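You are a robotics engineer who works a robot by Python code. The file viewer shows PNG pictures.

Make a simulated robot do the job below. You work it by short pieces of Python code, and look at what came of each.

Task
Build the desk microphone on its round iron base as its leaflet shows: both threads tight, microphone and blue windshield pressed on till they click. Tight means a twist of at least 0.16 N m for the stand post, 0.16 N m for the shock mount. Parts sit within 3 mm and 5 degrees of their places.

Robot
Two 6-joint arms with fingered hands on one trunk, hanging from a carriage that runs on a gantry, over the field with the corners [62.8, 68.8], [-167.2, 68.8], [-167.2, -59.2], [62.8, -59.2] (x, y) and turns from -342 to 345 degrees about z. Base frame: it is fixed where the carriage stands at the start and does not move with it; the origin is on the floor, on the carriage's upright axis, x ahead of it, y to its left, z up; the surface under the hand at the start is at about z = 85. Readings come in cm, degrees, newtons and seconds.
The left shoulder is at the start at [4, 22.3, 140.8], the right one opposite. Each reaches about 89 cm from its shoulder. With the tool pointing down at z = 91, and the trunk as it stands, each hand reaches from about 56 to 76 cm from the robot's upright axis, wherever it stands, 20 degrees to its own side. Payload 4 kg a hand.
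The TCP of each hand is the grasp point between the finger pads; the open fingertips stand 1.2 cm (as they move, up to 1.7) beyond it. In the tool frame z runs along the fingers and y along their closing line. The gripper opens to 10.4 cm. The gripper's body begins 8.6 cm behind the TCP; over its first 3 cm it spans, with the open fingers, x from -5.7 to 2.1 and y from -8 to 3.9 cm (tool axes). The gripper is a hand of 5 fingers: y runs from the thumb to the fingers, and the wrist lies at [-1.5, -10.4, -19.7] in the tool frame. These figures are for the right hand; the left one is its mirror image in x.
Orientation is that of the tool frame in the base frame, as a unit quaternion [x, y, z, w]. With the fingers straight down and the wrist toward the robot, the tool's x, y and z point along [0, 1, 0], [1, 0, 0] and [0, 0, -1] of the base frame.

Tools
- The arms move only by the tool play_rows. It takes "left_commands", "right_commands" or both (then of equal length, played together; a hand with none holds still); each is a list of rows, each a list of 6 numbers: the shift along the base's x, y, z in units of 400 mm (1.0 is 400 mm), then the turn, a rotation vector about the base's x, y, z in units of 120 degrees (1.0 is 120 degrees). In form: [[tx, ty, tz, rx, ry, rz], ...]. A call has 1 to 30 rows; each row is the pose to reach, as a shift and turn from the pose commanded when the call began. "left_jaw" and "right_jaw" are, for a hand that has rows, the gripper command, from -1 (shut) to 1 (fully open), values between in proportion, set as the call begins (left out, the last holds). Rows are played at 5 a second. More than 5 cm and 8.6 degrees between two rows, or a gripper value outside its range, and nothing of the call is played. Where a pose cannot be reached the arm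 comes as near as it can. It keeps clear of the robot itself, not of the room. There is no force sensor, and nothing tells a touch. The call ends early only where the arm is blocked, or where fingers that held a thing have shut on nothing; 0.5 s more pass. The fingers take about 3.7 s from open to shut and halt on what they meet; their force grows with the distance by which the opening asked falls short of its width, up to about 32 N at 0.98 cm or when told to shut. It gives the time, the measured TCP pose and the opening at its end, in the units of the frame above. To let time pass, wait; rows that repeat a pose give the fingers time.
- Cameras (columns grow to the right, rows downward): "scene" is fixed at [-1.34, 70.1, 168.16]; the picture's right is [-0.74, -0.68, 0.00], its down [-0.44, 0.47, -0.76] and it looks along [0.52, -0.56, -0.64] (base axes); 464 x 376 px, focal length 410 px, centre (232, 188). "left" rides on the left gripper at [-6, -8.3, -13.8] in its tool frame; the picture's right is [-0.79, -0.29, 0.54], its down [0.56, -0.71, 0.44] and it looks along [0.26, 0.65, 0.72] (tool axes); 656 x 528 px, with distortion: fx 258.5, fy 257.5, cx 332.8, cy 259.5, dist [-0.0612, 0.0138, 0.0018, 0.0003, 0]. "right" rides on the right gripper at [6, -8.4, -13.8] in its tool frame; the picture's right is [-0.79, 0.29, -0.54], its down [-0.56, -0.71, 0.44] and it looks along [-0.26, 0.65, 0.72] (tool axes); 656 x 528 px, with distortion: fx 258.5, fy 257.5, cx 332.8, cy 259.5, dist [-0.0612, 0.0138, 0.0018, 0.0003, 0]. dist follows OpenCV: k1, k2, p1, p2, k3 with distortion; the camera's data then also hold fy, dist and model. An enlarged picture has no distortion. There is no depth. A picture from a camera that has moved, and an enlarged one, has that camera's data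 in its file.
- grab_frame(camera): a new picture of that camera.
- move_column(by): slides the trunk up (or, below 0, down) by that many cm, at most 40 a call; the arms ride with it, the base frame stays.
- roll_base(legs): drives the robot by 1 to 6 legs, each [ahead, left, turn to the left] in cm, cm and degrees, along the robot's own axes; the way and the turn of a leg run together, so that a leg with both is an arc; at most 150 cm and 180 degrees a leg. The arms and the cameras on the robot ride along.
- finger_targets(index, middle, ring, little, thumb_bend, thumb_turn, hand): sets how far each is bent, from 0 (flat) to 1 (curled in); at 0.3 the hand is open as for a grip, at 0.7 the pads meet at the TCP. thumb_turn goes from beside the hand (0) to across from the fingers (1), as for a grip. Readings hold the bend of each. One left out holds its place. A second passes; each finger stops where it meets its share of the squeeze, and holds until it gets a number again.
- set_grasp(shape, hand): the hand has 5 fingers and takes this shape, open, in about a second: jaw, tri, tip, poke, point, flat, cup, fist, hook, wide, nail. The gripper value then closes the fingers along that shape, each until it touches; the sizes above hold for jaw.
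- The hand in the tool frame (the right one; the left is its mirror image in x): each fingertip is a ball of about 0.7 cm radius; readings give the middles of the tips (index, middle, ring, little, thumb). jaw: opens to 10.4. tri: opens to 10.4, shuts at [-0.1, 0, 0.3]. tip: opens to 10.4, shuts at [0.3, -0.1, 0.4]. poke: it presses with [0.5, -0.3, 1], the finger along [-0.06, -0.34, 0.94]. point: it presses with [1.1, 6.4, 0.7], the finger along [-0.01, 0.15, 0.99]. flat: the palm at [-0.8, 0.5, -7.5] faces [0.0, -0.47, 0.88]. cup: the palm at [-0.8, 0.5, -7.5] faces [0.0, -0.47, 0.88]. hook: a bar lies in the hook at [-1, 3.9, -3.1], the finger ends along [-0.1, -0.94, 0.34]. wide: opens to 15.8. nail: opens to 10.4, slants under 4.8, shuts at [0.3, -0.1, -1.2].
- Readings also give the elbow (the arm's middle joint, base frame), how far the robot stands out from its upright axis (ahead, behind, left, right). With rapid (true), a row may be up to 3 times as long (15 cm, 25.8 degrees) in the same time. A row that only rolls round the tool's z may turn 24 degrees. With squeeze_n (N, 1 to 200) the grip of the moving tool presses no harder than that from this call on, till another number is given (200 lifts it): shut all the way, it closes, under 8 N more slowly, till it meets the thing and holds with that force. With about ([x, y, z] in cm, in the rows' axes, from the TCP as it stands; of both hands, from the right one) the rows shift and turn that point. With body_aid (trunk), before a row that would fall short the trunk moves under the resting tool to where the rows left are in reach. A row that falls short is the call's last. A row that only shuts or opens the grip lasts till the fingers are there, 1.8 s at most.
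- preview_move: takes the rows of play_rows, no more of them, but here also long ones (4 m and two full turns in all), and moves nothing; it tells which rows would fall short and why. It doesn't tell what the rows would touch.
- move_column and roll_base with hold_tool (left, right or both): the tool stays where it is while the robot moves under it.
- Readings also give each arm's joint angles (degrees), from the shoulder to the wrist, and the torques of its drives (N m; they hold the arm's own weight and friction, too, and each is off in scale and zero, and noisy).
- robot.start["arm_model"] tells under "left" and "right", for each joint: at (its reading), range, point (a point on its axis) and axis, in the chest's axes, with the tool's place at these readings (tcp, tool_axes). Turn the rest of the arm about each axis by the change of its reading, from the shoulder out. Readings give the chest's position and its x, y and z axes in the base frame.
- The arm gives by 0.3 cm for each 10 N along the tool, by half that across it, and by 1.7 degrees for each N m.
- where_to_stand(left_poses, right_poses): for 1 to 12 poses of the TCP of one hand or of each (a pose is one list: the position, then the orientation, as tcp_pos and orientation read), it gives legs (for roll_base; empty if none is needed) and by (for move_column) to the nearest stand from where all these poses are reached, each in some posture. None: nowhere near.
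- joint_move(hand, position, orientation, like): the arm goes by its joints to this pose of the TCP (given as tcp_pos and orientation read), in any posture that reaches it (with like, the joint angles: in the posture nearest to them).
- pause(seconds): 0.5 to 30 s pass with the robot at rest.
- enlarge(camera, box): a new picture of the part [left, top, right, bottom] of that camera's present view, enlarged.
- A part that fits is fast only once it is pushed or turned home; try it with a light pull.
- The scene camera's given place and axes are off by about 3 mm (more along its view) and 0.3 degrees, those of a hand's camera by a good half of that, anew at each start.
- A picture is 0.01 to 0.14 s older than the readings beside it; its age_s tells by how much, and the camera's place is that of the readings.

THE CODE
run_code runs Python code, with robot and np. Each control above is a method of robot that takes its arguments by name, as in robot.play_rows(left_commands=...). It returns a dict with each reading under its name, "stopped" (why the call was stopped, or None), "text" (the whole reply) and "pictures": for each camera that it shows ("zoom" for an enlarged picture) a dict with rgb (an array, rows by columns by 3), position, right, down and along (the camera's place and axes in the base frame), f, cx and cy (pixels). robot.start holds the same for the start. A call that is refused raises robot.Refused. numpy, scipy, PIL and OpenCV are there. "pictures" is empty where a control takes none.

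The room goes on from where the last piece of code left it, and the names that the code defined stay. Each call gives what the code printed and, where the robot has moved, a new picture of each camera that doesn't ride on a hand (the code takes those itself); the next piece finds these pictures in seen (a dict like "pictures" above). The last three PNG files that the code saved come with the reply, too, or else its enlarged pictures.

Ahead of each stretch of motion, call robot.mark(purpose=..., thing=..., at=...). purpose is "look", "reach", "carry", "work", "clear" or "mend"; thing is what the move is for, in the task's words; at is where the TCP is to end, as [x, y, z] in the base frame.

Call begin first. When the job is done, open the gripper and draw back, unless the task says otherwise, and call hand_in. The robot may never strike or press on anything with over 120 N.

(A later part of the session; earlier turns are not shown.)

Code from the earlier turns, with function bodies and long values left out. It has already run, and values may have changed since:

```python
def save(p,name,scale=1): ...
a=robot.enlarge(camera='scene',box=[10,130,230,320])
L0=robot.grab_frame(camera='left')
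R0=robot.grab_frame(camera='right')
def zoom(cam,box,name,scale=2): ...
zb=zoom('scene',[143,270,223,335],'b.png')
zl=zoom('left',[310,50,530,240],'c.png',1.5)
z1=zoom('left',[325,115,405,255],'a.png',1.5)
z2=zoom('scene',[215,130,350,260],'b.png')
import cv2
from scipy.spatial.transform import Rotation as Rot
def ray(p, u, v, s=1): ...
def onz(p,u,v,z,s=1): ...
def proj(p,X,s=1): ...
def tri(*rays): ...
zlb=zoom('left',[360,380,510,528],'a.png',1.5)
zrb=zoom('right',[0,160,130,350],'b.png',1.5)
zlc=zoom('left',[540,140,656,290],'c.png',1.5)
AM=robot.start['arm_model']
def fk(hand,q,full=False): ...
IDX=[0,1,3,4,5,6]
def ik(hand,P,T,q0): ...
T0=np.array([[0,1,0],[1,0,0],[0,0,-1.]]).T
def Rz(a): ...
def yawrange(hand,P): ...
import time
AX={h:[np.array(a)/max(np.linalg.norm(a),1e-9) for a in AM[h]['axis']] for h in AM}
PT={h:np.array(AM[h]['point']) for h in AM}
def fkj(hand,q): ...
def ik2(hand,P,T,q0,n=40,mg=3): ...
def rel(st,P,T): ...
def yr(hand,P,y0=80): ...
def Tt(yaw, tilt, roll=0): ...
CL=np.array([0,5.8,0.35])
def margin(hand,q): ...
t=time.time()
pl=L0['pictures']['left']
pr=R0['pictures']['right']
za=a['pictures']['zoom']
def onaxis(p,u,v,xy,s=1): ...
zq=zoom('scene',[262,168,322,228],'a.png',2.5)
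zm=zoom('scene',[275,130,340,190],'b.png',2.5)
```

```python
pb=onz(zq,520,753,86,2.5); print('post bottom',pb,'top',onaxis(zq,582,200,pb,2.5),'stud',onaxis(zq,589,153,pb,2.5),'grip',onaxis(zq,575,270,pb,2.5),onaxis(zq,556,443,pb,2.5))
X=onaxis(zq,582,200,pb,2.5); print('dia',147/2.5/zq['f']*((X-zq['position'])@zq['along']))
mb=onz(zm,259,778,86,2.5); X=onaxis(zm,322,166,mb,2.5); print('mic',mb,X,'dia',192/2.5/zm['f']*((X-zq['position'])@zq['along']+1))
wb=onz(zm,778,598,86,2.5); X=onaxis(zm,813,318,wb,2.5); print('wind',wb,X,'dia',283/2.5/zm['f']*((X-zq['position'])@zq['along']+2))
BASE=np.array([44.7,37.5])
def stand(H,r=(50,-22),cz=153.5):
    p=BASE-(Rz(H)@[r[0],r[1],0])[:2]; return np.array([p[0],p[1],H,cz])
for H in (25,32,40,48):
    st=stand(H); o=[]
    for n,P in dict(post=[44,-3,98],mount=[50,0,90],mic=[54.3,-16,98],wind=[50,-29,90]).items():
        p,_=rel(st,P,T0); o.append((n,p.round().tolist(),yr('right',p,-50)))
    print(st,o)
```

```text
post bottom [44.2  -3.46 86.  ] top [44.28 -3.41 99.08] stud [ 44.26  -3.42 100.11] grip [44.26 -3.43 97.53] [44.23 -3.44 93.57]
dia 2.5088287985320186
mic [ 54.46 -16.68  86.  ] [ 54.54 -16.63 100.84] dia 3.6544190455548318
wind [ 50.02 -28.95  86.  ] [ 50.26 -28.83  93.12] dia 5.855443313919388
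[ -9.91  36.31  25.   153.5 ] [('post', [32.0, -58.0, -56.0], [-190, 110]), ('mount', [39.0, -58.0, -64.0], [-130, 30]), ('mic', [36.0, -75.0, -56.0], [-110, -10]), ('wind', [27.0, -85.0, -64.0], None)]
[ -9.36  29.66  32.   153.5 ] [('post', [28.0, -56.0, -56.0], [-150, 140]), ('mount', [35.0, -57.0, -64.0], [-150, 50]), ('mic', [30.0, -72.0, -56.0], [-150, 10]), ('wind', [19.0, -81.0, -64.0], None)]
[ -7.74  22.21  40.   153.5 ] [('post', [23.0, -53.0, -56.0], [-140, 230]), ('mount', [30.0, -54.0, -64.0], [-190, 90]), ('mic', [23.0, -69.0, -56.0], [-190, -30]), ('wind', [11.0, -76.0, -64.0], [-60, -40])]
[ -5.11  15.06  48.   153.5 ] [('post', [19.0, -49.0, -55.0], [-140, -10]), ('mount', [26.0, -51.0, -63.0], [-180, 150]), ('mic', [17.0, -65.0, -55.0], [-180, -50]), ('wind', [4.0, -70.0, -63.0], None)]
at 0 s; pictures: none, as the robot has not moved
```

```python
from scipy.spatial.transform import Slerp
ST=stand(40); print(ST)
def arc(st0,st1,s):
    th=np.radians(st1[2]-st0[2]); d=(Rz(-st0[2])@np.r_[st1[:2]-st0[:2],0])[:2]
    V=lambda t: np.eye(2) if abs(t)<1e-6 else np.array([[np.sin(t),-(1-np.cos(t))],[1-np.cos(t),np.sin(t)]])/t
    leg=np.linalg.solve(V(th),d)
    p=st0[:2]+(Rz(st0[2])@np.r_[V(th*s)@leg*s,0])[:2]
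    return np.r_[p,st0[2]+np.degrees(th)*s,st1[3]],leg
st0=np.array([0,0,0,153.5])
for wy,tilt in ((-5,28),(-10,28),(-10,24),(-15,24)):
  TL=Tt(wy,tilt); PLc=np.r_[BASE,87.4]-Rz(-35)@[5.5,0,0]-TL@CL; PLh=PLc+[0,3,8]
  print(wy,tilt,PLc)
  q=np.array(robot.start['left_joint angles']); P0=np.array(robot.start['left_tcp_pos'])
  sl=Slerp([0,1],Rot.from_matrix([T0,TL]))
  for s in np.linspace(0,1,6):
    q,e=ik2('left',*rel(st0,P0+(PLh-P0)*s,sl(s).as_matrix()),q)
  print('  hover',q.round(),round(e,2))
  for s in np.linspace(0,1,11):
    q,e=ik2('left',*rel(arc(st0,ST,s)[0],PLh,TL),q)
    if round(s*10)%2==0: print('  roll',round(s,1),q.round(),round(e,2))
  q,e=ik2('left',*rel(ST,PLc,TL),q); print('  down',q.round(),round(e,2))
q=np.array(robot.start['right_joint angles'])
for s in np.linspace(0,1,6):
    q,e=ik2('right',*rel(arc(st0,ST,s)[0],[48,-24,113],T0),q); print('R',q.round(),round(e,2))
```

```text
[ -7.74  22.21  40.   153.5 ]
-5 28 [34.93 41.12 84.99]
  hover [-29.  35.   0.  93.  87.  -2. -54.] 1.22
  roll 0.0 [-29.  35.   0.  93.  87.  -2. -54.] 1.22
  roll 0.2 [-21.  23.   0.  93.  78. -13. -60.] 0.02
  roll 0.4 [-14.   8.   0.  92.  62. -24. -60.] 0.01
  roll 0.6 [ -8.  -5.   0.  88.  53. -31. -67.] 0.0
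  roll 0.8 [ -3. -16.   0.  80.  47. -35. -75.] 0.0
  roll 1.0 [  1. -20.   0.  70.  42. -35. -83.] 7.91
  down [  16.  -19.    0.   34.   89.  -25. -126.] 0.01
-10 28 [34.99 41.57 84.99]
  hover [ -25.   42.    0.   77.  159.  -20. -121.] 0.0
  roll 0.0 [ -25.   42.    0.   77.  159.  -20. -121.] 0.0
  roll 0.2 [-19.  27.   0.  90.  93. -18. -73.] 0.0
  roll 0.4 [-12.  12.   0.  90.  70. -28. -66.] 0.01
  roll 0.6 [ -6.  -2.   0.  86.  58. -36. -70.] 0.0
  roll 0.8 [ -1. -14.   0.  79.  50. -40. -77.] 0.0
  roll 1.0 [  4. -20.   0.  68.  45. -39. -85.] 5.24
  down [  21.  -17.    0.   26.   90.  -29. -128.] 0.01
-10 24 [34.84 41.6  85.36]
  hover [-27.  43.   0.  86. 135. -11. -97.] 0.01
  roll 0.0 [-27.  43.   0.  86. 135. -11. -97.] 0.01
  roll 0.2 [-19.  25.   0.  93.  72. -20. -54.] 0.0
  roll 0.4 [-12.  10.   0.  92.  57. -31. -56.] 0.0
  roll 0.6 [ -6.  -4.   0.  88.  48. -38. -63.] 0.0
  roll 0.8 [ -1. -16.   0.  81.  41. -42. -71.] 0.0
  roll 1.0 [  4. -20.   0.  71.  34. -41. -77.] 8.04
  down [  15.  -20.    0.   40.   64.  -27. -105.] 1.6
-15 24 [34.94 42.06 85.36]
  hover [ -25.   44.    0.   82.  136.  -18. -100.] 0.0
  roll 0.0 [ -25.   44.    0.   82.  136.  -18. -100.] 0.0
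  roll 0.2 [-18.  28.   0.  91.  84. -24. -65.] 0.0
  roll 0.4 [-10.  13.   0.  91.  65. -35. -62.] 0.01
  roll 0.6 [ -4.  -1.   0.  87.  53. -43. -67.] 0.0
  roll 0.8 [  1. -14.   0.  79.  44. -46. -74.] 0.01
  roll 1.0 [  6. -20.   0.  68.  38. -45. -80.] 5.42
  down [  19.  -19.    0.   34.   67.  -31. -108.] 0.01
R [  5.  -7.   0. 116.  -6. -84.  -3.] 0.0
R [ -6.  20.   0. 123.  10. -80.  18.] 0.0
R [-37.  68.   0. 123.  16. -50.  68.] 0.02
R [-54.  77.   0. 125.  26. -34.  68.] 18.94
R [-58.  80.   0. 118.  27. -19.  68.] 28.07
R [-63.  84.   0.  63.  -6.   5. 137.] 15.14
at 0 s; pictures: none, as the robot has not moved
```

```python
def simpath(hand,st,way,q,n=8,verbose=True):
    # way: list of (P, yaw) with tool vertical
    out=[];mx=0
    q,e=ik2(hand,*rel(st,way[0][0],Rz(way[0][1])@T0),q); out.append((q.round(),round(e,2)))
    for (P0,y0),(P1,y1) in zip(way[:-1],way[1:]):
        em=0
        for s in np.linspace(0,1,n+1)[1:]:
            q,e=ik2(hand,*rel(st,np.array(P0)*(1-s)+np.array(P1)*s,Rz(y0*(1-s)+y1*s)@T0),q); em=max(em,e)
        out.append((q.round(),round(em,2)))
    if verbose:
        for w,o in zip(way,out): print('   ',np.array(w[0]),w[1],o[0],o[1])
    return q
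for H in (30,40):
    st=stand(H); print('H',H,st)
    q0=[26,55,0,93,55,-81,3]
    simpath('right',st,[([44,-3,110],H-20),([44,-3,97],H-20),([44,-3,108],H-10),([44.7,37.5,104],H+100),([44.7,37.5,99],H+100),([44.7,37.5,99],H-20),([44.7,37.5,99],H-130)],q0)
    print('  mic');simpath('right',st,[([54.5,-16.6,110],H-40),([54.5,-16.6,98],H-40)],q0)
    print('  wind');simpath('right',st,[([50,-29,102],H-60),([50,-29,90],H-60)],q0)
```

```text
H 30 [ -9.6   31.55  30.   153.5 ]
    [ 44  -3 110] 10 [-63.  89.   0. 116.  17. -12.  80.] 20.07
    [44 -3 97] 10 [-37.  49.   0.  92.  12. -23.  51.] 5.81
    [ 44  -3 108] 20 [-61.  83.   0.  89. -45.  -7. 137.] 4.48
    [ 44.7  37.5 104. ] 130 [  26.    6.    0.   76.   43. -106.  -92.] 2.81
    [44.7 37.5 99. ] 130 [ 27.   5.   0.  64.  41. -99. -99.] 0.01
    [44.7 37.5 99. ] 10 [  3. -13.   0.  87. -27. -56.  25.] 0.01
    [44.7 37.5 99. ] -100 [  35.  -14.    0.   38.  -35. -103.  142.] 0.01
  mic
    [ 54.5 -16.6 110. ] -10 [-48.  83.   0.  92.  62. -19.  54.] 14.67
    [ 54.5 -16.6  98. ] -10 [-16.  52.   0.  64.  39. -25.  34.] 0.75
  wind
    [ 50 -29 102] -30 [-34.  64.   0.  61.  38. -20.  67.] 0.0
    [ 50 -29  90] -30 [  3.  45.   0.  25.  52. -13.  17.] 2.56
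H 40 [ -7.74  22.21  40.   153.5 ]
    [ 44  -3 110] 20 [-63.  73.   0. 125. -10. -24.  89.] 18.8
    [44 -3 97] 20 [-50.  48.   0.  97. -12. -20.  76.] 37.64
    [ 44  -3 108] 30 [-63. 107.   0. 121. -73. -59. 169.] 33.7
    [ 44.7  37.5 104. ] 140 [  26.    6.    0.   76.   43. -106.  -92.] 4.42
    [44.7 37.5 99. ] 140 [ 27.   5.   0.  64.  41. -99. -99.] 0.01
    [44.7 37.5 99. ] 20 [  3. -13.   0.  87. -27. -56.  25.] 0.01
    [44.7 37.5 99. ] -90 [  35.  -14.    0.   38.  -35. -103.  142.] 0.01
  mic
    [ 54.5 -16.6 110. ] 0 [-53.  81.   0. 100.  30. -11.  83.] 25.9
    [ 54.5 -16.6  98. ] 0 [-44.  64.   0.  62. -81.   4. 169.] 14.95
  wind
    [ 50 -29 102] -20 [-63. 100.   0.  86. -54. -46. 169.] 28.92
    [ 50 -29  90] -20 [-28.  45.   0.  37. -25.   4. 111.] 21.97
at 0 s; pictures: none, as the robot has not moved
```

```python
robot.mark(purpose='reach',thing='stand post',at=[44.2,-3,96.5])
r=robot.set_grasp(shape='tri',hand='right')
r=robot.set_grasp(shape='flat',hand='left')
print(r['text'])
L1=robot.grab_frame(camera='left'); save(L1['pictures']['left'],'l.png')
```

```text
time: 1.8
left_tcp_pos: [53.06, 32.01, 109.24]
left_orientation: [0.707, 0.707, 0.0, -0.001]
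left_gripper_width: 0.0
left_shape: flat
left_bend: [0.02, 0.01, 0.02, 0.02, 0.32, 0.06]
left_fingertips: [[-1.45, 9.29, -2.01], [1.01, 10.55, -1.8], [3.48, 9.46, -2.08], [5.89, 7.25, -3.3], [-4.89, 5.13, -4.53]]
left_joint angles: [18.5, 11.9, 0.0, 114.7, 11.3, -95.7, 5.0]
left_joint torques: [13.48, 4.98, -0.43, 6.39, -0.5, 1.04, 0.03]
left_elbow: [17.45, 29.18, 110.04]
right_tcp_pos: [54.11, -56.28, 118.72]
right_orientation: [0.708, 0.706, 0.0, 0.0]
right_gripper_width: 10.38
right_shape: tri
right_bend: [0.3, 0.3, 0.95, 0.96, 0.3, 0.98]
right_fingertips: [[1.12, 5.81, 0.28], [-1.0, 5.89, 0.32], [-2.56, -0.67, -5.51], [-4.16, -0.93, -6.23], [0.03, -6.0, 0.27]]
right_joint angles: [26.5, 55.9, 0.0, 93.7, 55.3, -81.6, 3.1]
right_joint torques: [11.71, 12.68, -0.51, 4.35, -0.75, 0.68, -0.21]
right_elbow: [15.33, -50.49, 124.78]
trunk travel left (down, up): [-58.1, 21.9]
robot x, y, heading: [0.46, 0.25, 0.1]
stands out: [64.6, 9.4, 38.7, 62.6]
chest position: [-0.06, -0.0, 140.9]
chest axes: [[1.0, 0.0, 0.0], [0.0, 1.0, 0.0], [0.0, 0.0, 1.0]]
at 2 s; pictures: scene, l.png
```

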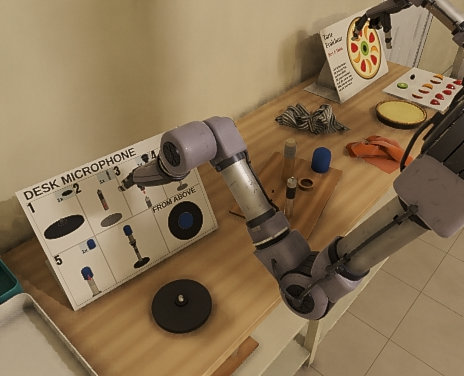

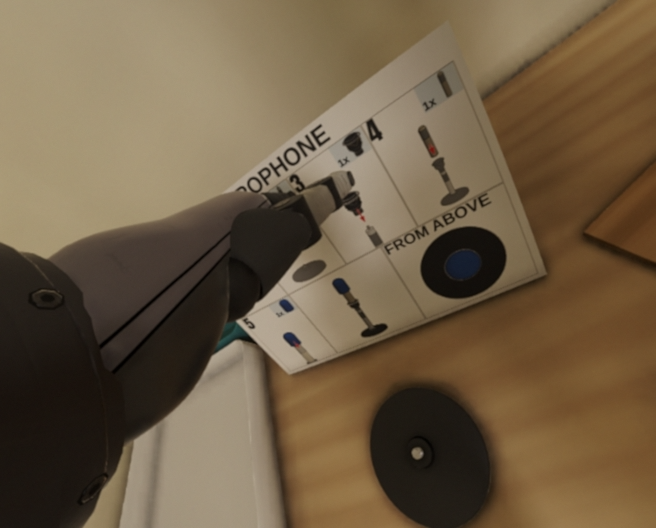

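```python
CL=np.array([1.0,9.8,-1.95])
seeds=([20,-15,0,30,80,-30,-120],[20,-15,0,30,-100,35,60])
for cz,(x,y) in ((153.5,(50,-22)),(153,(49,-23)),(152,(49,-24))):
  print(cz,x,y,yr('right',np.array([x,y,99-cz]),40),yr('right',np.array([x,y,105-cz]),40))
  for tilt in (10,16):
    for yaw in (-70,-60,-50,-40):
        T=Tt(yaw,tilt)
        P=np.array([x,y,87.4-cz])-Rz(yaw-20)@[5.3,0,0]-T@CL
        o=[]
        for seed in seeds:
            q,e=ik2('left',P,T,seed,40); o.append(q.round() if e<0.1 else None)
        print('  ',tilt,yaw,P,*o)
# base profile: fit circles in both zooms
def circ(c,r,n=90):
    a=np.linspace(0,2*np.pi,n); return np.array(c)+r*np.stack([np.cos(a),np.sin(a),0*a],1)
print('stud top',tri(ray(zb,438,305,2),ray(zlb,385,379,1.5)))
for z in (89,89.5,90): print(onz(zlb,385,379,z,1.5),onz(zb,438,305,z,2))
c=onz(zb,438,305,89.5,2)
print('boss top',onaxis(zb,442,343,c,2),'boss foot',onaxis(zb,445,366,c,2))
for z in (85,85.5,86): 
    pts=np.array([onz(zb,u,v,z,2) for u,v in ((430,737),(240,694),(620,686),(140,590),(760,545))])
    A=np.c_[2*pts[:,:2],np.ones(5)];s=np.linalg.lstsq(A,(pts[:,:2]**2).sum(1),rcond=None)[0];print(z,s[:2],np.sqrt(s[2]+s[:2]@s[:2]))
```

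```text
153.5 50 -22 [-150, 150] [-120, 110]
   10 -70 [ 45.88  -8.29 -69.72] None None
   10 -60 [ 43.56  -9.22 -69.72] None [  20.  -16.    0.   15. -108.   25.   58.]
   10 -50 [ 41.44 -10.53 -69.72] None [  11.  -19.    0.   28. -111.   18.   65.]
   10 -40 [ 39.57 -12.19 -69.72] None None
   16 -70 [ 46.02  -8.69 -70.68] None None
   16 -60 [ 43.77  -9.59 -70.68] [  22.  -19.    0.   29.   55.  -31. -101.] None
   16 -50 [ 41.71 -10.86 -70.68] None None
   16 -40 [ 39.9  -12.47 -70.68] None None
153 49 -23 [-160, 170] [-120, 100]
   10 -70 [ 44.88  -9.29 -69.22] [ 29. -20.   0.  22.  42. -37. -95.] None
   10 -60 [ 42.56 -10.22 -69.22] None [  16.  -16.    0.   22. -116.   26.   65.]
   10 -50 [ 40.44 -11.53 -69.22] None [   8.  -19.    0.   32. -117.   19.   71.]
   10 -40 [ 38.57 -13.19 -69.22] None None
   16 -70 [ 45.02  -9.69 -70.18] None None
   16 -60 [ 42.77 -10.59 -70.18] None None
   16 -50 [ 40.71 -11.86 -70.18] None None
   16 -40 [ 38.9  -13.47 -70.18] None None
152 49 -24 [-150, 130] [-120, 100]
   10 -70 [ 44.88 -10.29 -68.22] None None
   10 -60 [ 42.56 -11.22 -68.22] None [  15.  -17.    0.   27. -123.   27.   72.]
   10 -50 [ 40.44 -12.53 -68.22] None [   7.  -20.    0.   35. -125.   20.   78.]
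   10 -40 [ 38.57 -14.19 -68.22] None None
   16 -70 [ 45.02 -10.69 -69.18] None None
   16 -60 [ 42.77 -11.59 -69.18] None [ 20. -18.   0.  12. -91.  26.  40.]
   16 -50 [ 40.71 -12.86 -69.18] None None
   16 -40 [ 38.9  -14.47 -69.18] None None
stud top (array([44.7 , 37.4 , 89.59]), [np.float64(0.21218954654081215), np.float64(0.21218954654082023)])
[44.87 37.75 89.  ] [44.86 37.05 89.  ]
[44.87 37.58 89.5 ] [44.56 37.26 89.5 ]
[44.87 37.4  90.  ] [44.27 37.47 90.  ]
boss top [44.58 37.28 88.24] boss foot [44.58 37.28 87.47]
85 [44.8  37.14] 6.900463363266249
85.5 [44.52 37.33] 6.858974285805246
86 [44.24 37.53] 6.817485208344703
at 2 s; pictures: none, as the robot has not moved
```

```python
def smin(hand,q):
    J=fkj(hand,q)[3]*np.array([1,1,1,20,20,20.])[:,None]; return np.linalg.svd(J)[1][-1]
for cz,(x,y) in ((153.5,(50,-22)),(153.5,(51,-21)),(153.5,(50,-20)),(152,(52,-22)),(152,(53,-21))):
  res=[]
  for tilt in (14,18,22):
    for yaw in (-75,-65,-55,-45):
      for off in (-15,-30):
        T=Tt(yaw,tilt)
        P=np.array([x,y,87.4-cz])-Rz(yaw+off)@[5.2,0,0]-T@CL
        q,e=ik2('left',P,T,seeds[0],40,1)
        if e<0.1: res.append((round(margin('left',q),1),round(smin('left',q),1),tilt,yaw,off,q.round().tolist()))
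  res.sort(reverse=True)
  print(cz,x,y,yr('right',np.array([x,y,99-cz]),40),yr('right',np.array([x,y,105-cz]),40))
  for r_ in res[:5]: print('    ',[float(v) if not isinstance(v,list) else v for v in r_])
```

```text
153.5 50 -22 [-150, 150] [-120, 110]
     [4.9, 0.0, 14.0, -65.0, -15.0, [29.0, -18.0, 0.0, 18.0, 56.0, -33.0, -105.0]]
     [4.2, 1.4, 18.0, -55.0, -30.0, [21.0, -19.0, 0.0, 28.0, 63.0, -27.0, -106.0]]
     [4.1, 0.9, 22.0, -45.0, -30.0, [16.0, -19.0, 0.0, 30.0, 86.0, -21.0, -124.0]]
     [2.9, 2.7, 18.0, -55.0, -15.0, [16.0, -20.0, 0.0, 35.0, 57.0, -28.0, -101.0]]
     [2.7, 1.5, 22.0, -45.0, -15.0, [12.0, -20.0, 0.0, 35.0, 80.0, -21.0, -119.0]]
153.5 51 -21 [-150, 140] [-50, 110]
     [6.0, 0.0, 18.0, -55.0, -30.0, [26.0, -17.0, 0.0, 20.0, 72.0, -27.0, -113.0]]
     [5.4, 0.6, 22.0, -45.0, -30.0, [18.0, -18.0, 0.0, 27.0, 89.0, -22.0, -126.0]]
     [4.2, 2.3, 18.0, -55.0, -15.0, [18.0, -19.0, 0.0, 33.0, 59.0, -29.0, -102.0]]
     [3.8, 1.4, 22.0, -45.0, -15.0, [14.0, -19.0, 0.0, 34.0, 80.0, -21.0, -119.0]]
     [2.5, 3.2, 14.0, -55.0, -30.0, [18.0, -21.0, 0.0, 35.0, 45.0, -29.0, -89.0]]
153.5 50 -20 [-150, 150] [-30, 110]
     [7.3, 1.2, 22.0, -55.0, -15.0, [19.0, -16.0, 0.0, 29.0, 76.0, -31.0, -117.0]]
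     [5.8, 2.4, 14.0, -65.0, -15.0, [22.0, -17.0, 0.0, 31.0, 49.0, -38.0, -98.0]]
     [5.1, 2.7, 18.0, -55.0, -30.0, [17.0, -18.0, 0.0, 36.0, 58.0, -30.0, -101.0]]
     [4.4, 2.0, 22.0, -45.0, -30.0, [12.0, -19.0, 0.0, 38.0, 75.0, -23.0, -113.0]]
     [4.2, 3.5, 18.0, -55.0, -15.0, [13.0, -19.0, 0.0, 41.0, 54.0, -31.0, -98.0]]
152 52 -22 [-150, 140] [-120, 100]
     [6.0, 0.0, 22.0, -55.0, -15.0, [25.0, -17.0, 0.0, 21.0, 79.0, -29.0, -120.0]]
     [4.5, 0.6, 14.0, -65.0, -15.0, [29.0, -18.0, 0.0, 21.0, 52.0, -34.0, -99.0]]
     [3.4, 2.1, 18.0, -55.0, -30.0, [21.0, -20.0, 0.0, 31.0, 57.0, -28.0, -99.0]]
     [2.4, 1.8, 22.0, -45.0, -30.0, [15.0, -21.0, 0.0, 36.0, 72.0, -21.0, -110.0]]
     [2.3, 3.2, 18.0, -55.0, -15.0, [17.0, -21.0, 0.0, 38.0, 51.0, -30.0, -95.0]]
152 53 -21 [-140, 130] [-120, 110]
     [4.8, 1.4, 18.0, -55.0, -30.0, [24.0, -18.0, 0.0, 27.0, 61.0, -28.0, -102.0]]
     [3.6, 2.8, 18.0, -55.0, -15.0, [19.0, -19.0, 0.0, 36.0, 54.0, -30.0, -96.0]]
     [3.6, 1.6, 22.0, -45.0, -30.0, [17.0, -19.0, 0.0, 34.0, 73.0, -21.0, -111.0]]
     [2.3, 2.2, 22.0, -45.0, -15.0, [13.0, -21.0, 0.0, 38.0, 68.0, -22.0, -107.0]]
     [2.2, 3.5, 14.0, -55.0, -30.0, [20.0, -21.0, 0.0, 36.0, 41.0, -30.0, -85.0]]
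at 2 s; pictures: none, as the robot has not moved
```

```python
ST=stand(40,(50,-21)); print(ST)
STP=np.array([ST[0],ST[1],3,153.5])
cur={}
def upd(r):
    cur.update({k:v for k,v in r.items() if k not in('pictures','text')})
    if r.get('stopped'): print('STOPPED:',r['stopped'])
    return r
def getst():
    c=cur['chest position'];ax=cur['chest axes'][0]; return np.array([c[0],c[1],np.degrees(np.arctan2(ax[1],ax[0])),c[2]])
def pose(h): return np.array(cur[h+'_tcp_pos'],float),Rot.from_quat(cur[h+'_orientation']).as_matrix()
def show(h):
    P,T=pose(h); print(h,P,'yaw %.1f'%np.degrees(np.arctan2(T[1,1],T[0,1])),'z',T[:,2].round(3).tolist(),'w',cur[h+'_gripper_width'],'q',cur[h+'_joint angles'],'tau',cur[h+'_joint torques'])
robot.mark(purpose='reach',thing='stand post',at=[44.2,-3,96.5])
upd(robot.move_column(by=12.6,hold_tool='both'))
print(getst())
leg=arc(getst(),STP,1)[1]
upd(robot.roll_base(legs=[[float(leg[0]),float(leg[1]),3.0]]))
print(getst(),cur['robot x, y, heading']); show('left');show('right')
R1=robot.grab_frame(camera='right'); save(R1['pictures']['right'],'r.png')
```

```text
[ -7.1   21.45  40.   153.5 ]
[  0.08   0.05   0.   153.39]
[ -7.12  21.34   2.94 153.38] [-7.42, 21.21, 2.7]
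left [ 44.22  56.1  109.21] yaw 3.1 z [0.0, 0.0, -1.0] w 0.0 q [9.5, 9.2, 0.0, 101.9, 8.5, -74.2, 2.0] tau [12.42, 3.91, -0.21, 8.4, -0.73, 0.97, -0.01]
right [ 49.61 -32.   118.74] yaw 2.8 z [0.0, -0.003, -1.0] w 10.38 q [17.2, 48.6, 0.0, 87.0, 49.4, -68.2, -2.5] tau [11.86, 13.01, -0.24, 4.62, -0.73, 0.61, -0.05]
at 6 s; pictures: scene, r.png
```

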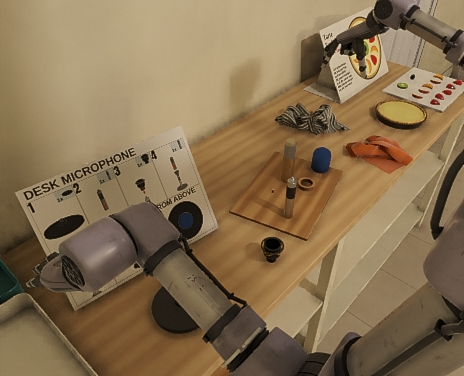

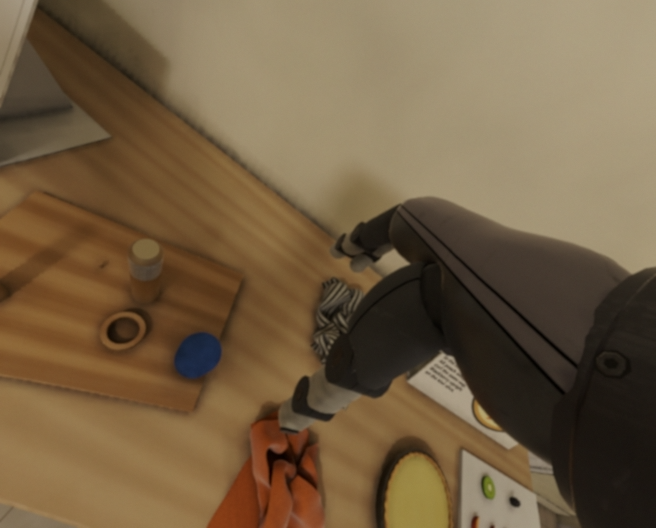

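```python
zs=zoom('scene',[250,230,294,268],'a.png',2.5)
zr1=zoom('right',[80,225,250,390],'b.png',1.5)
zf=zoom('scene',[10,120,200,260],'c.png',2.5)
print(onz(zs,580,600,85,2.5))
```

```text
[39.22 10.24 85.  ]
at 6 s; pictures: a.png, b.png, c.png
```

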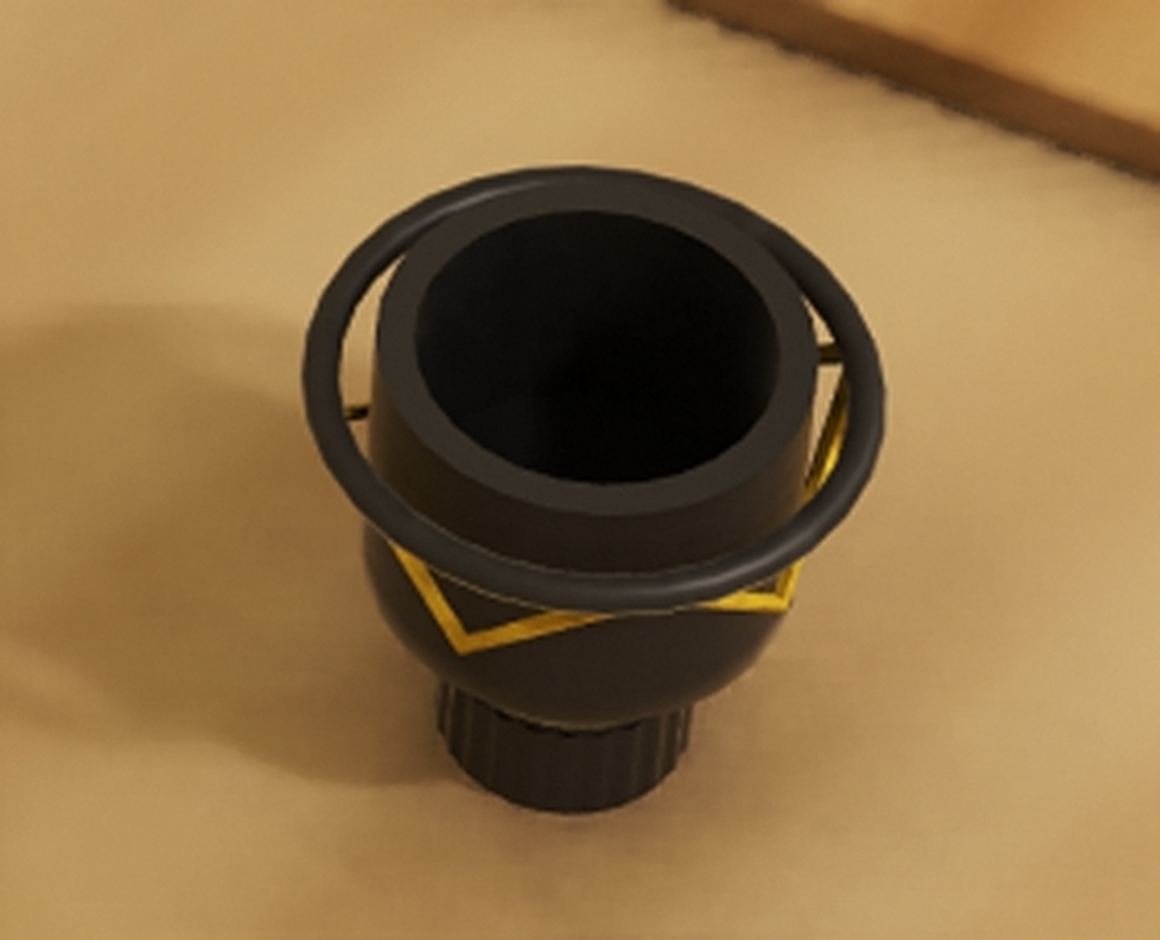

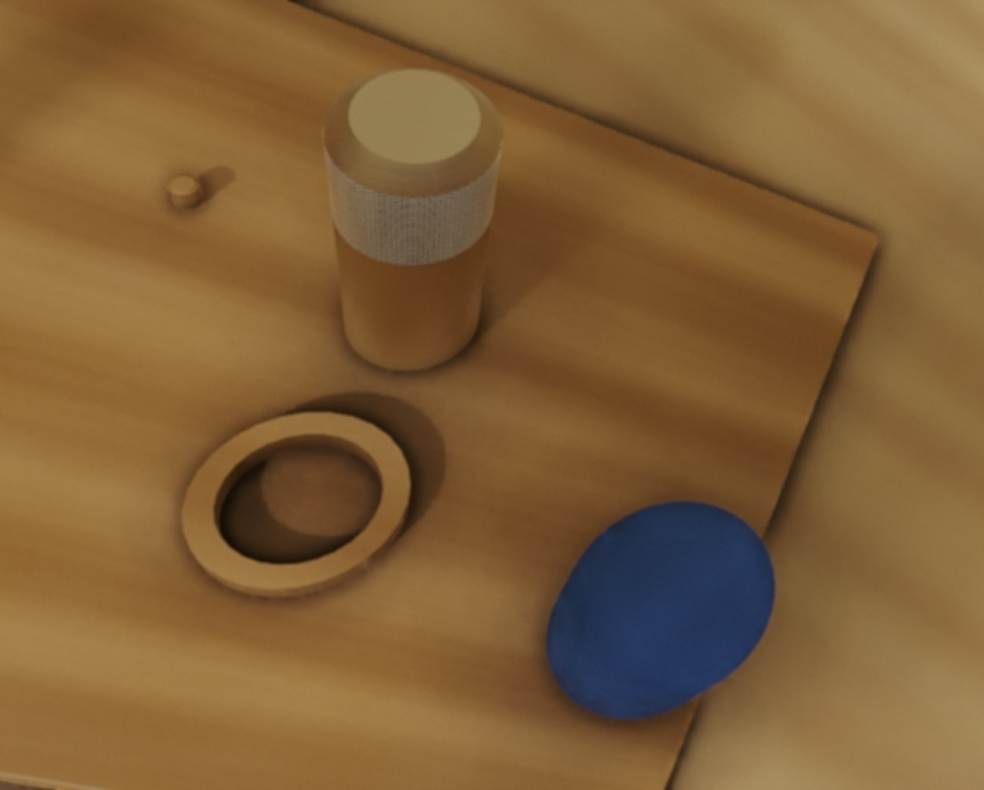

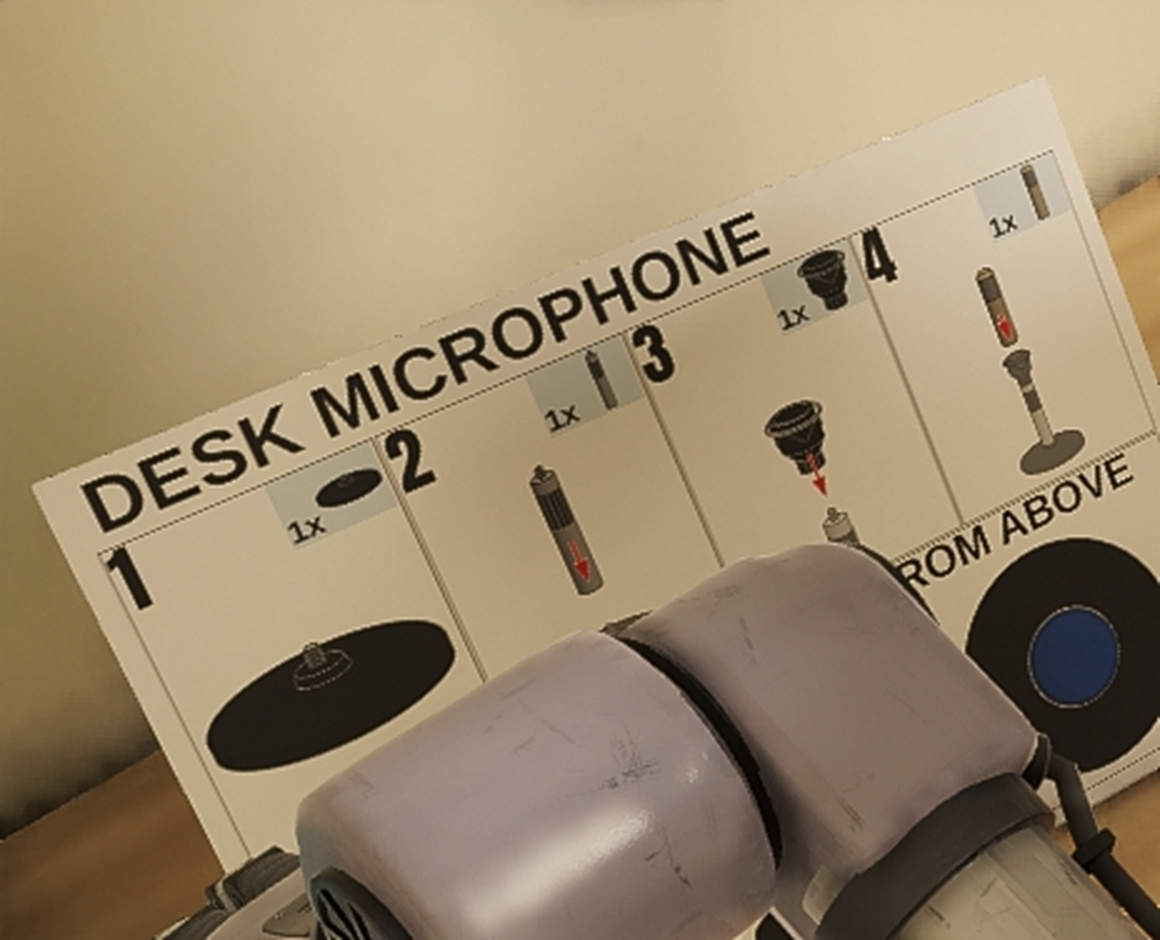

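```python
print('mic top',tri(ray(zm,322,166,2.5),ray(zr1,414,116,1.5)))
print('ring top',tri(ray(zq,810,229,2.5),ray(zr1,300,500,1.5)))
print('peg top',tri(ray(zq,282,337,2.5),ray(zr1,182,186,1.5)))
sb=onz(zs,565,715,85,2.5); X=onaxis(zs,597,347,sb,2.5); k=((X-zs['position'])@zs['along'])/zs['f']/2.5
print('mount',sb,X,onaxis(zs,595,385,sb,2.5),onaxis(zs,580,553,sb,2.5),'ID',364*k,'OD',440*k,'ring',582*k,'foot',255*k*1.035)
cmd={}
def sync():
    for h in('left','right'): cmd[h]=pose(h)
sync()
def ease(n):
    s=np.arange(1,n+1)/n; return 0.5*s+0.5*(0.5-0.5*np.cos(np.pi*s))
def seg(A,B,n,via=None,dyaw=None):
    # poses from A to B in n rows; via: bezier control points; dyaw: explicit turn about z
    pts=[np.array(A[0],float)]+[np.array(v,float) for v in (via or [])]+[np.array(B[0],float)]
    rv=Rot.from_matrix(B[1]@A[1].T).as_rotvec() if dyaw is None else Rot.from_matrix(Rz(-dyaw)@B[1]@A[1].T).as_rotvec()
    out=[]
    for s in ease(n):
        p=list(pts)
        while len(p)>1: p=[a*(1-s)+b*s for a,b in zip(p[:-1],p[1:])]
        out.append((p[0],Rz((dyaw or 0)*s)@Rot.from_rotvec(rv*s).as_matrix()@A[1]))
    return out
def torows(h,poses):
    P0,R0_=cmd[h]; rows=[];prev=np.zeros(3)
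    for P,T in poses:
        v=Rot.from_matrix(T@R0_.T).as_rotvec(); a=np.linalg.norm(v)
        if a>1e-6:
            c=[v*(1+2*np.pi*k/a) for k in(-1,0,1)]; v=min(c,key=lambda w:np.linalg.norm(w-prev))
        prev=v; rows.append([float(x) for x in np.r_[(P-P0)/40,np.degrees(v)/120]])
    return rows
def play(left=None,right=None,preview=False,**kw):
    args={}
    if left: args['left_commands']=torows('left',left)
    if right: args['right_commands']=torows('right',right)
    if preview:
        r=robot.preview_move(**args); print(r['text'][:900]); return r
    r=upd(robot.play_rows(**args,**kw))
    for h,p in(('left',left),('right',right)):
        if p: cmd[h]=pose(h) if r.get('stopped') else p[-1]
    return r
def simq(h,poses,st=None,q=None,every=3):
    st=getst() if st is None else st; q=np.array(cur[h+'_joint angles']) if q is None else q
    for i,(P,T) in enumerate(poses):
        q,e=ik2(h,*rel(st,P,T),q,40,0.5)
        if i%every==0 or i==len(poses)-1 or e>0.1: print(i,q.round(),'e %.2f s %.1f'%(e,smin(h,q)))
    return q
TL=Tt(-20,16); PLc=np.r_[BASE,87.4]-Rz(-35)@[5.0,0,0]-TL@CL
PLh=np.array([30,54,95.]); print(PLc)
lp=seg(cmd['left'],(PLh,TL),12)
q=simq('left',lp,every=6)
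for s in np.linspace(0,1,7):
    q,e=ik2('left',*rel(arc(getst(),ST,s)[0],PLh,TL),q,40,0.5); print('roll',q.round(),'%.2f %.1f'%(e,smin('left',q)))
simq('left',seg((PLh,TL),(PLc,TL),8,via=[[34,49,90]]),ST,q,2)
rp=seg(cmd['right'],(np.array([43.9,-2.7,106]),Rz(40)@T0),12)
simq('right',rp,every=6)
play(left=lp,right=rp,preview=True);
```

```text
mic top (array([ 53.57, -15.72, 101.46]), [np.float64(0.3733572570905216), np.float64(0.37335725709051765)])
ring top (array([ 47.44, -17.54,  88.  ]), [np.float64(0.3015312970092394), np.float64(0.30153129700925463)])
peg top (array([53.32, -8.33, 87.51]), [np.float64(0.35088918601572355), np.float64(0.35088918601573776)])
mount [38.36 11.59 85.  ] [38.38 11.61 90.74] [38.37 11.6  90.17] [38.36 11.6  87.58] ID 3.7136972693311066 OD 4.48908461127936 ring 5.9378346449195165 foot 2.692685581890693
[31.92 42.47 82.82]
0 [  7.  10.   0. 103.  10. -72.   1.] e 0.00 s 9.7
6 [-12.  16.   0. 106.  25. -48. -13.] e 0.00 s 8.3
11 [-21.  20.   0. 102.  47. -32. -37.] e 0.00 s 5.6
roll [-21.  19.   0. 102.  48. -32. -37.] 0.00 5.5
roll [-14.  14.   0.  99.  48. -40. -44.] 0.01 6.4
roll [ -8.   8.   0.  96.  46. -47. -51.] 0.00 7.2
roll [ -3.   2.   0.  92.  44. -52. -57.] 0.00 7.8
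roll [  2.  -4.   0.  87.  41. -56. -62.] 0.00 8.4
roll [  6.  -9.   0.  82.  38. -59. -67.] 0.00 8.7
roll [ 10. -14.   0.  76.  35. -61. -72.] 0.01 8.9
0 [ 10. -15.   0.  73.  35. -59. -73.] e 0.00 s 8.7
2 [ 12. -17.   0.  64.  36. -53. -77.] e 0.00 s 7.8
4 [ 14. -19.   0.  53.  39. -44. -83.] e 0.00 s 6.2
6 [ 17. -19.   0.  40.  47. -36. -93.] e 0.01 s 3.9
7 [ 19. -19.   0.  34.  52. -33. -98.] e 0.01 s 2.8
0 [ 15.  48.   0.  90.  49. -68.  -2.] e 0.00 s 7.1
6 [  8.  30.   0. 103.  41. -73. -16.] e 0.00 s 8.7
11 [  7.  11.   0. 103.  32. -78. -33.] e 0.00 s 9.4
every row is in reach
left fingertips at the last pose, as now bent (base frame): [[37.4, 49.7, 99.5], [39.4, 51.6, 99.7], [39.3, 54.3, 99.9], [37.7, 57.4, 100.1], [32.4, 48.7, 101.0]]
right fingertips at the last pose, as now bent (base frame): [[47.7, 1.8, 105.7], [49.1, 0.2, 105.6], [45.1, -5.2, 111.5], [46.0, -6.7, 112.2], [39.4, -6.7, 105.8]]
at 6 s; pictures: scene
```

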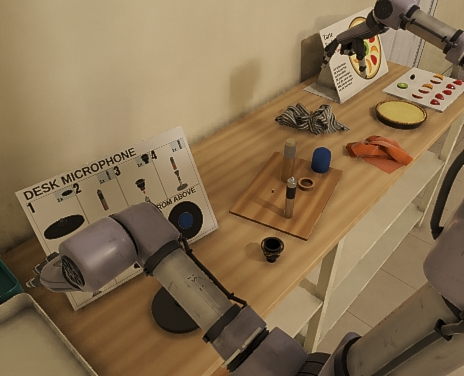

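```python
jaw=lambda w: float(np.clip(2*w/10.4-1,-1,1))
rp=seg(cmd['right'],(np.array([43.5,-2.7,105]),Rz(85)@T0),14,via=[[45,-8,115]])
lp=seg(cmd['left'],(PLh,TL),14)
robot.mark(purpose='reach',thing='stand post',at=[43.5,-2.7,97])
play(left=lp,right=rp,right_jaw=jaw(6.5))
print(getst());show('left');show('right');print(cur['right_fingertips'])
def grab(cam,name=None,s=1.5):
    p=robot.grab_frame(camera=cam)['pictures'][cam]
    if name: save(p,name,s)
    return p
def zat(cam,X,half,name,s=1.5,p=None):
    p=p or grab(cam); u,v=proj(p,X)[0]; H,W=p['rgb'].shape[:2]; hh=half*H/W
    u=np.clip(u,half,W-half); v=np.clip(v,hh,H-hh)
    return zoom(cam,[int(u-half),int(v-hh),int(u+half),int(v+hh)],name,s)
R2=grab('right','a.png'); L2=grab('left','c.png')
zr2=zat('right',[43.5,-2.7,95],80,'b.png',p=R2)
```

```text
[ -7.13  21.38   2.95 153.38]
left [30.   53.96 95.02] yaw -19.7 z [0.261, -0.092, -0.961] w 0.0 q [-20.9, 19.1, 0.0, 102.1, 46.6, -32.3, -36.3] tau [3.19, 6.49, -0.31, 7.66, -0.25, 0.95, -0.01]
right [ 43.61  -2.84 104.99] yaw 85.3 z [-0.004, 0.0, -1.0] w 6.56 q [19.9, 14.7, 0.0, 85.1, 51.6, -98.4, -75.7] tau [13.58, 4.03, -0.62, 6.52, 0.0, 0.13, -0.09]
[[0.82, 3.95, 0.47], [-0.97, 3.99, 0.38], [-2.56, -0.67, -5.51], [-4.16, -0.93, -6.23], [-0.03, -3.92, 0.26]]
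at 10 s; pictures: scene, a.png, c.png, b.png
```

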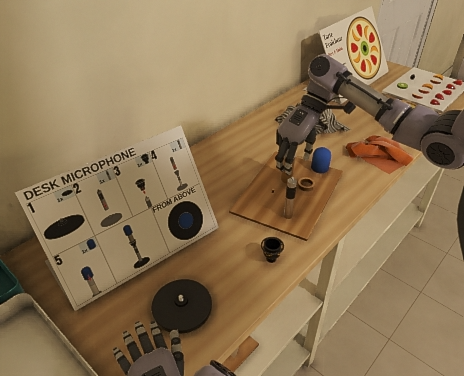

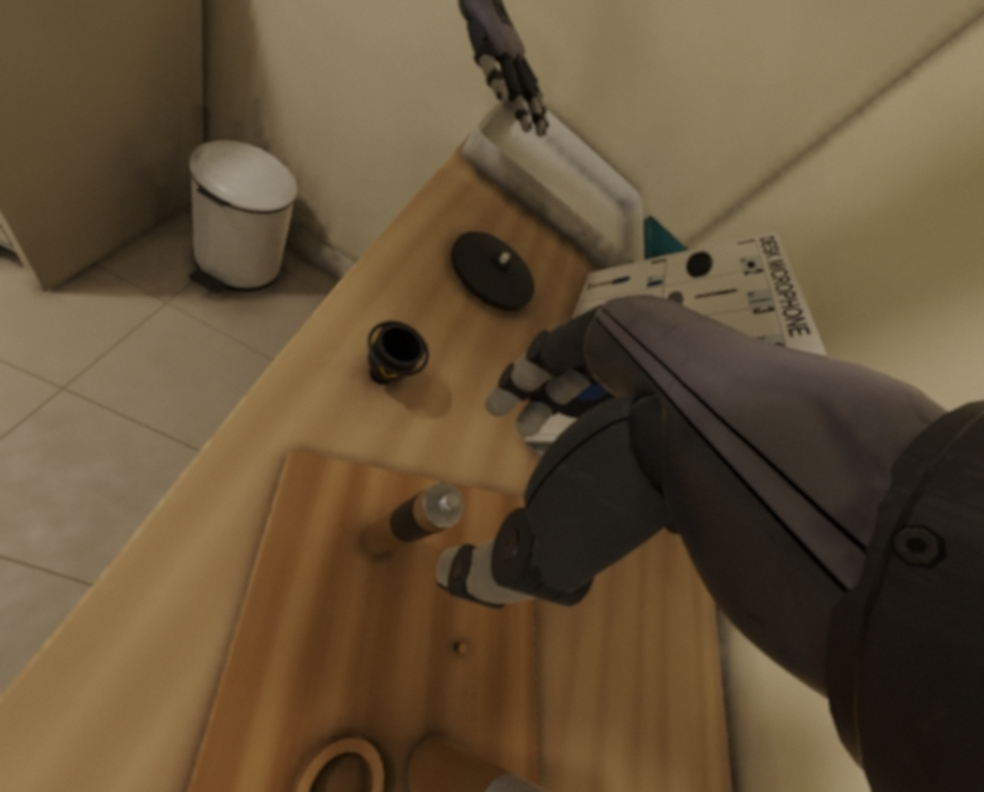

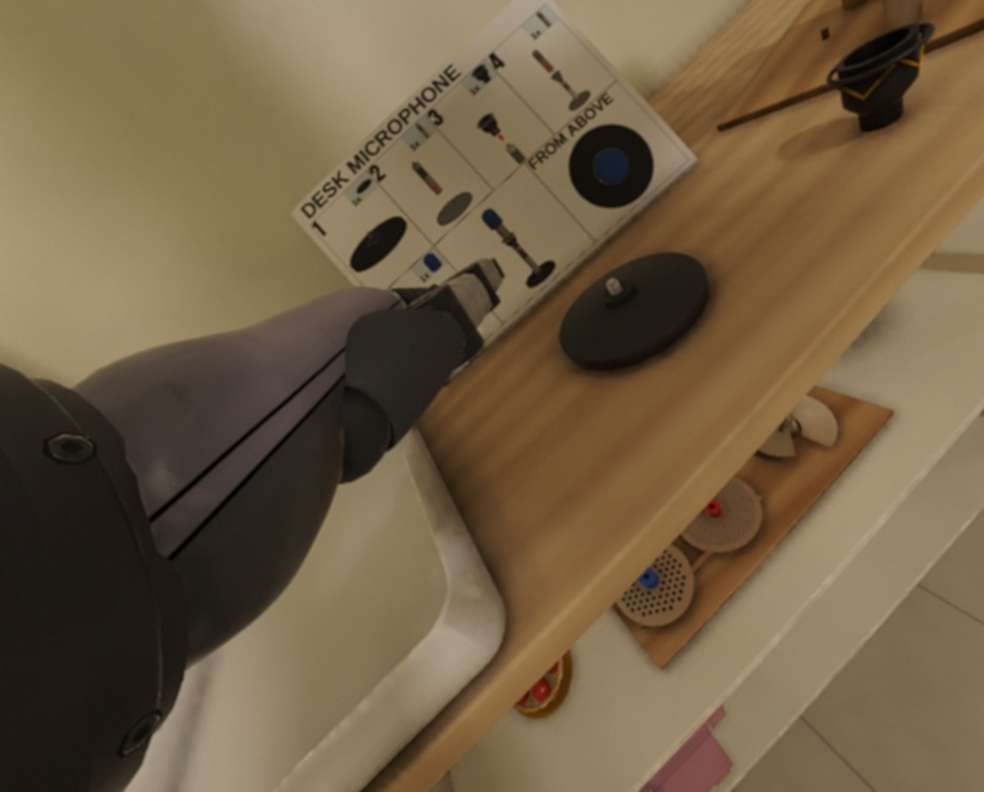

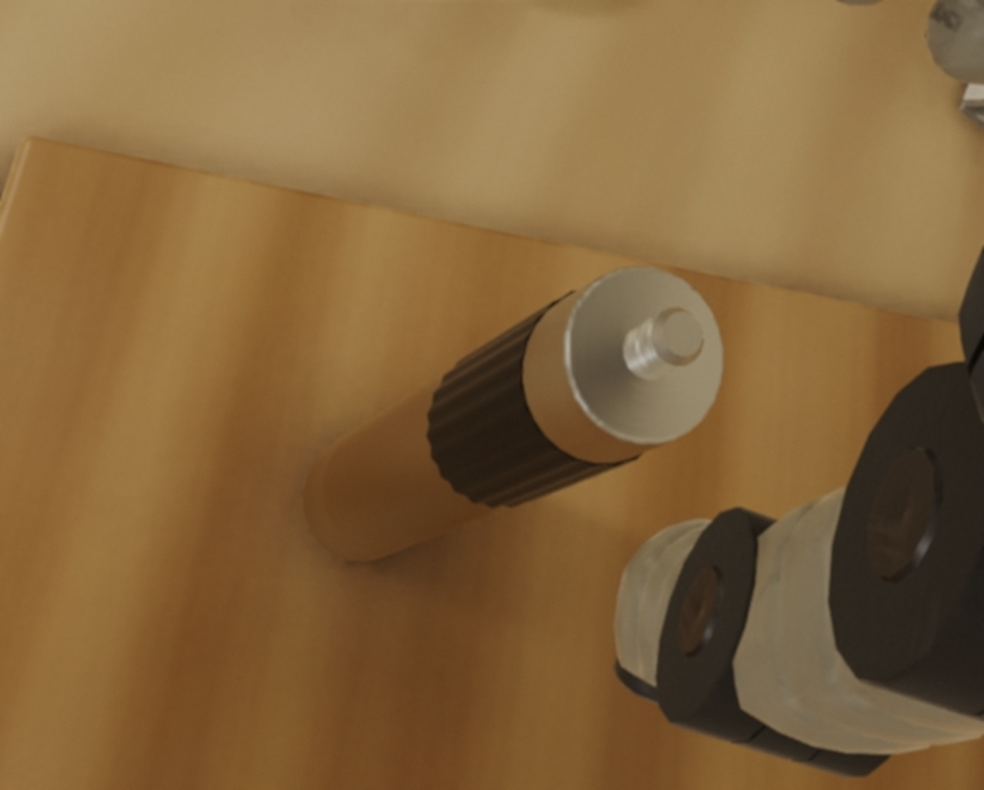

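```python
zr3=zoom('right',[235,150,365,260],'a.png',1.5)
zl2=zoom('left',[365,160,480,252],'b.png',1.5)
zl3=zoom('left',[450,0,640,130],'c.png',1.5)
zr4=zoom('right',[190,400,350,528],'d.tif',1.5)
```

```text
at 10 s; pictures: a.png, b.png, c.png
```

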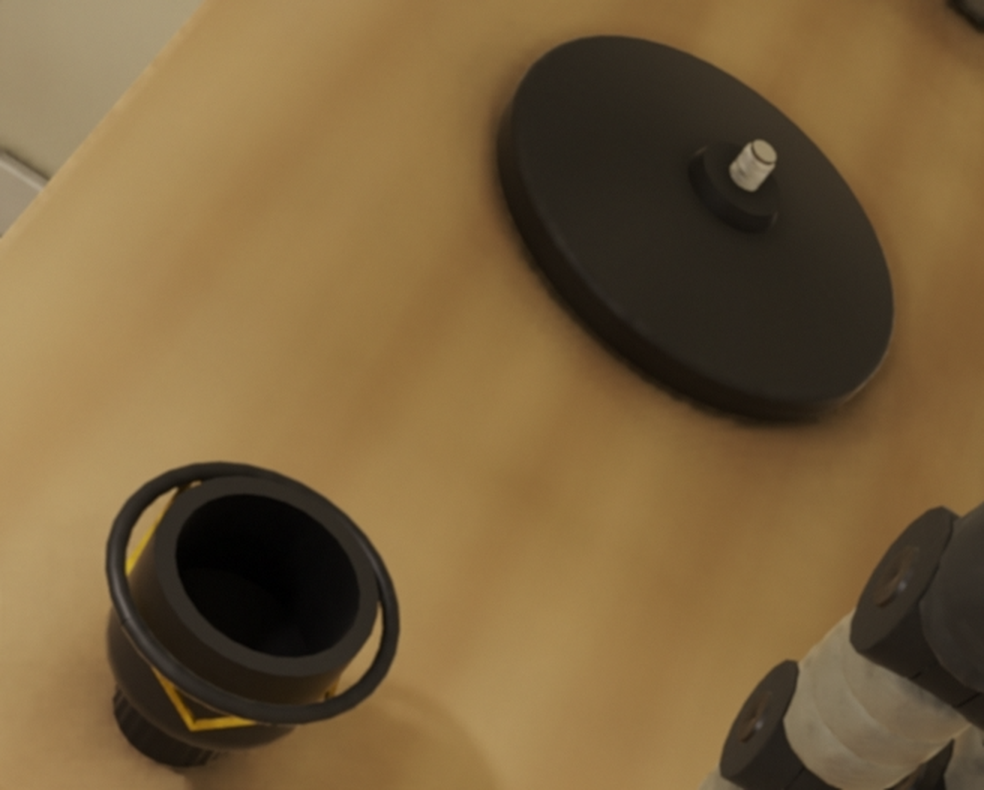

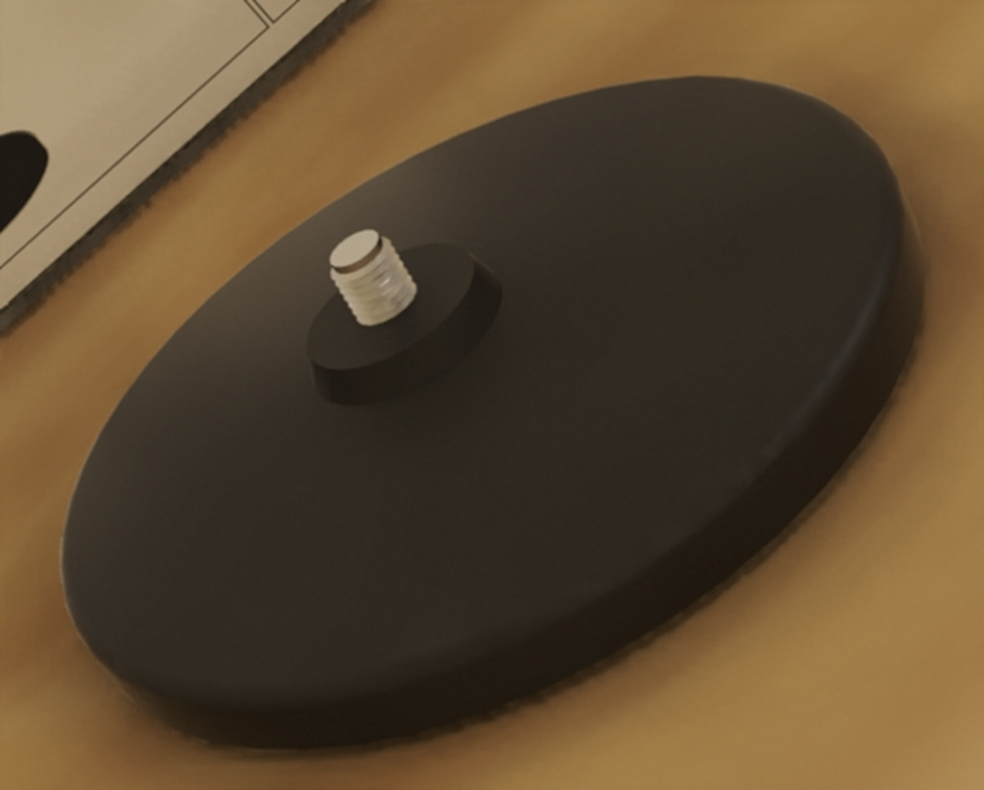

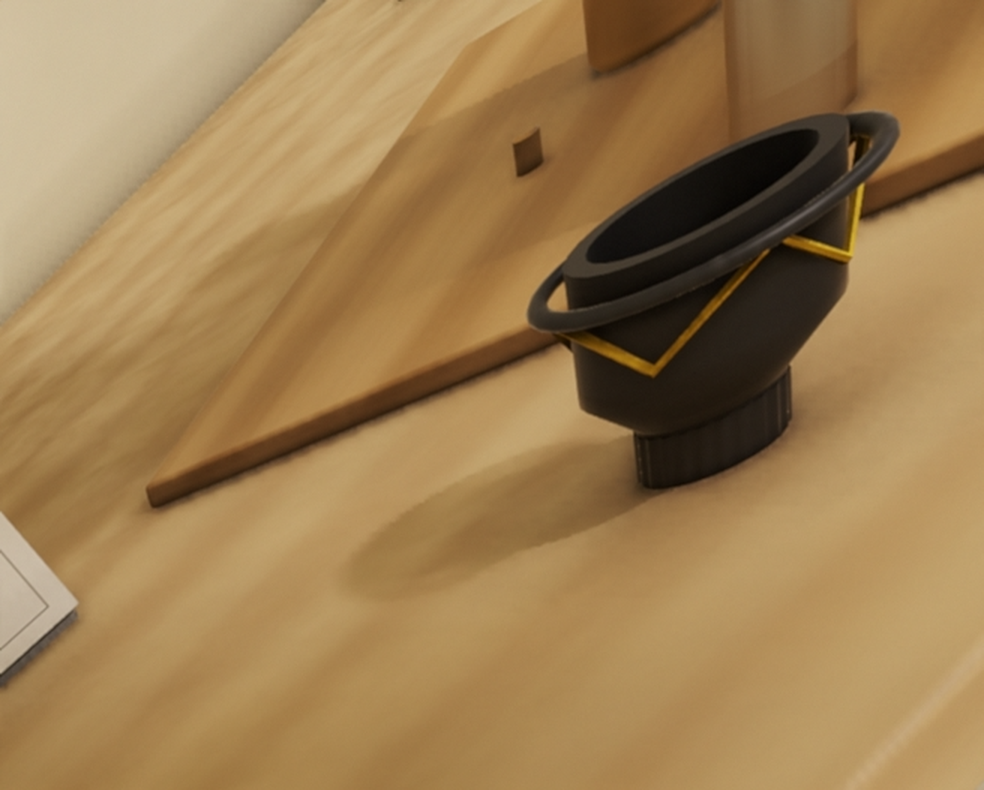

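```python
save(zr4,'a.png',1.5)
zs2=zoom('scene',[208,165,328,262],'b.png',2.5)
zs3=zoom('scene',[166,287,196,311],'c.png',2)
```

```text
at 10 s; pictures: a.png, b.png, c.png
```

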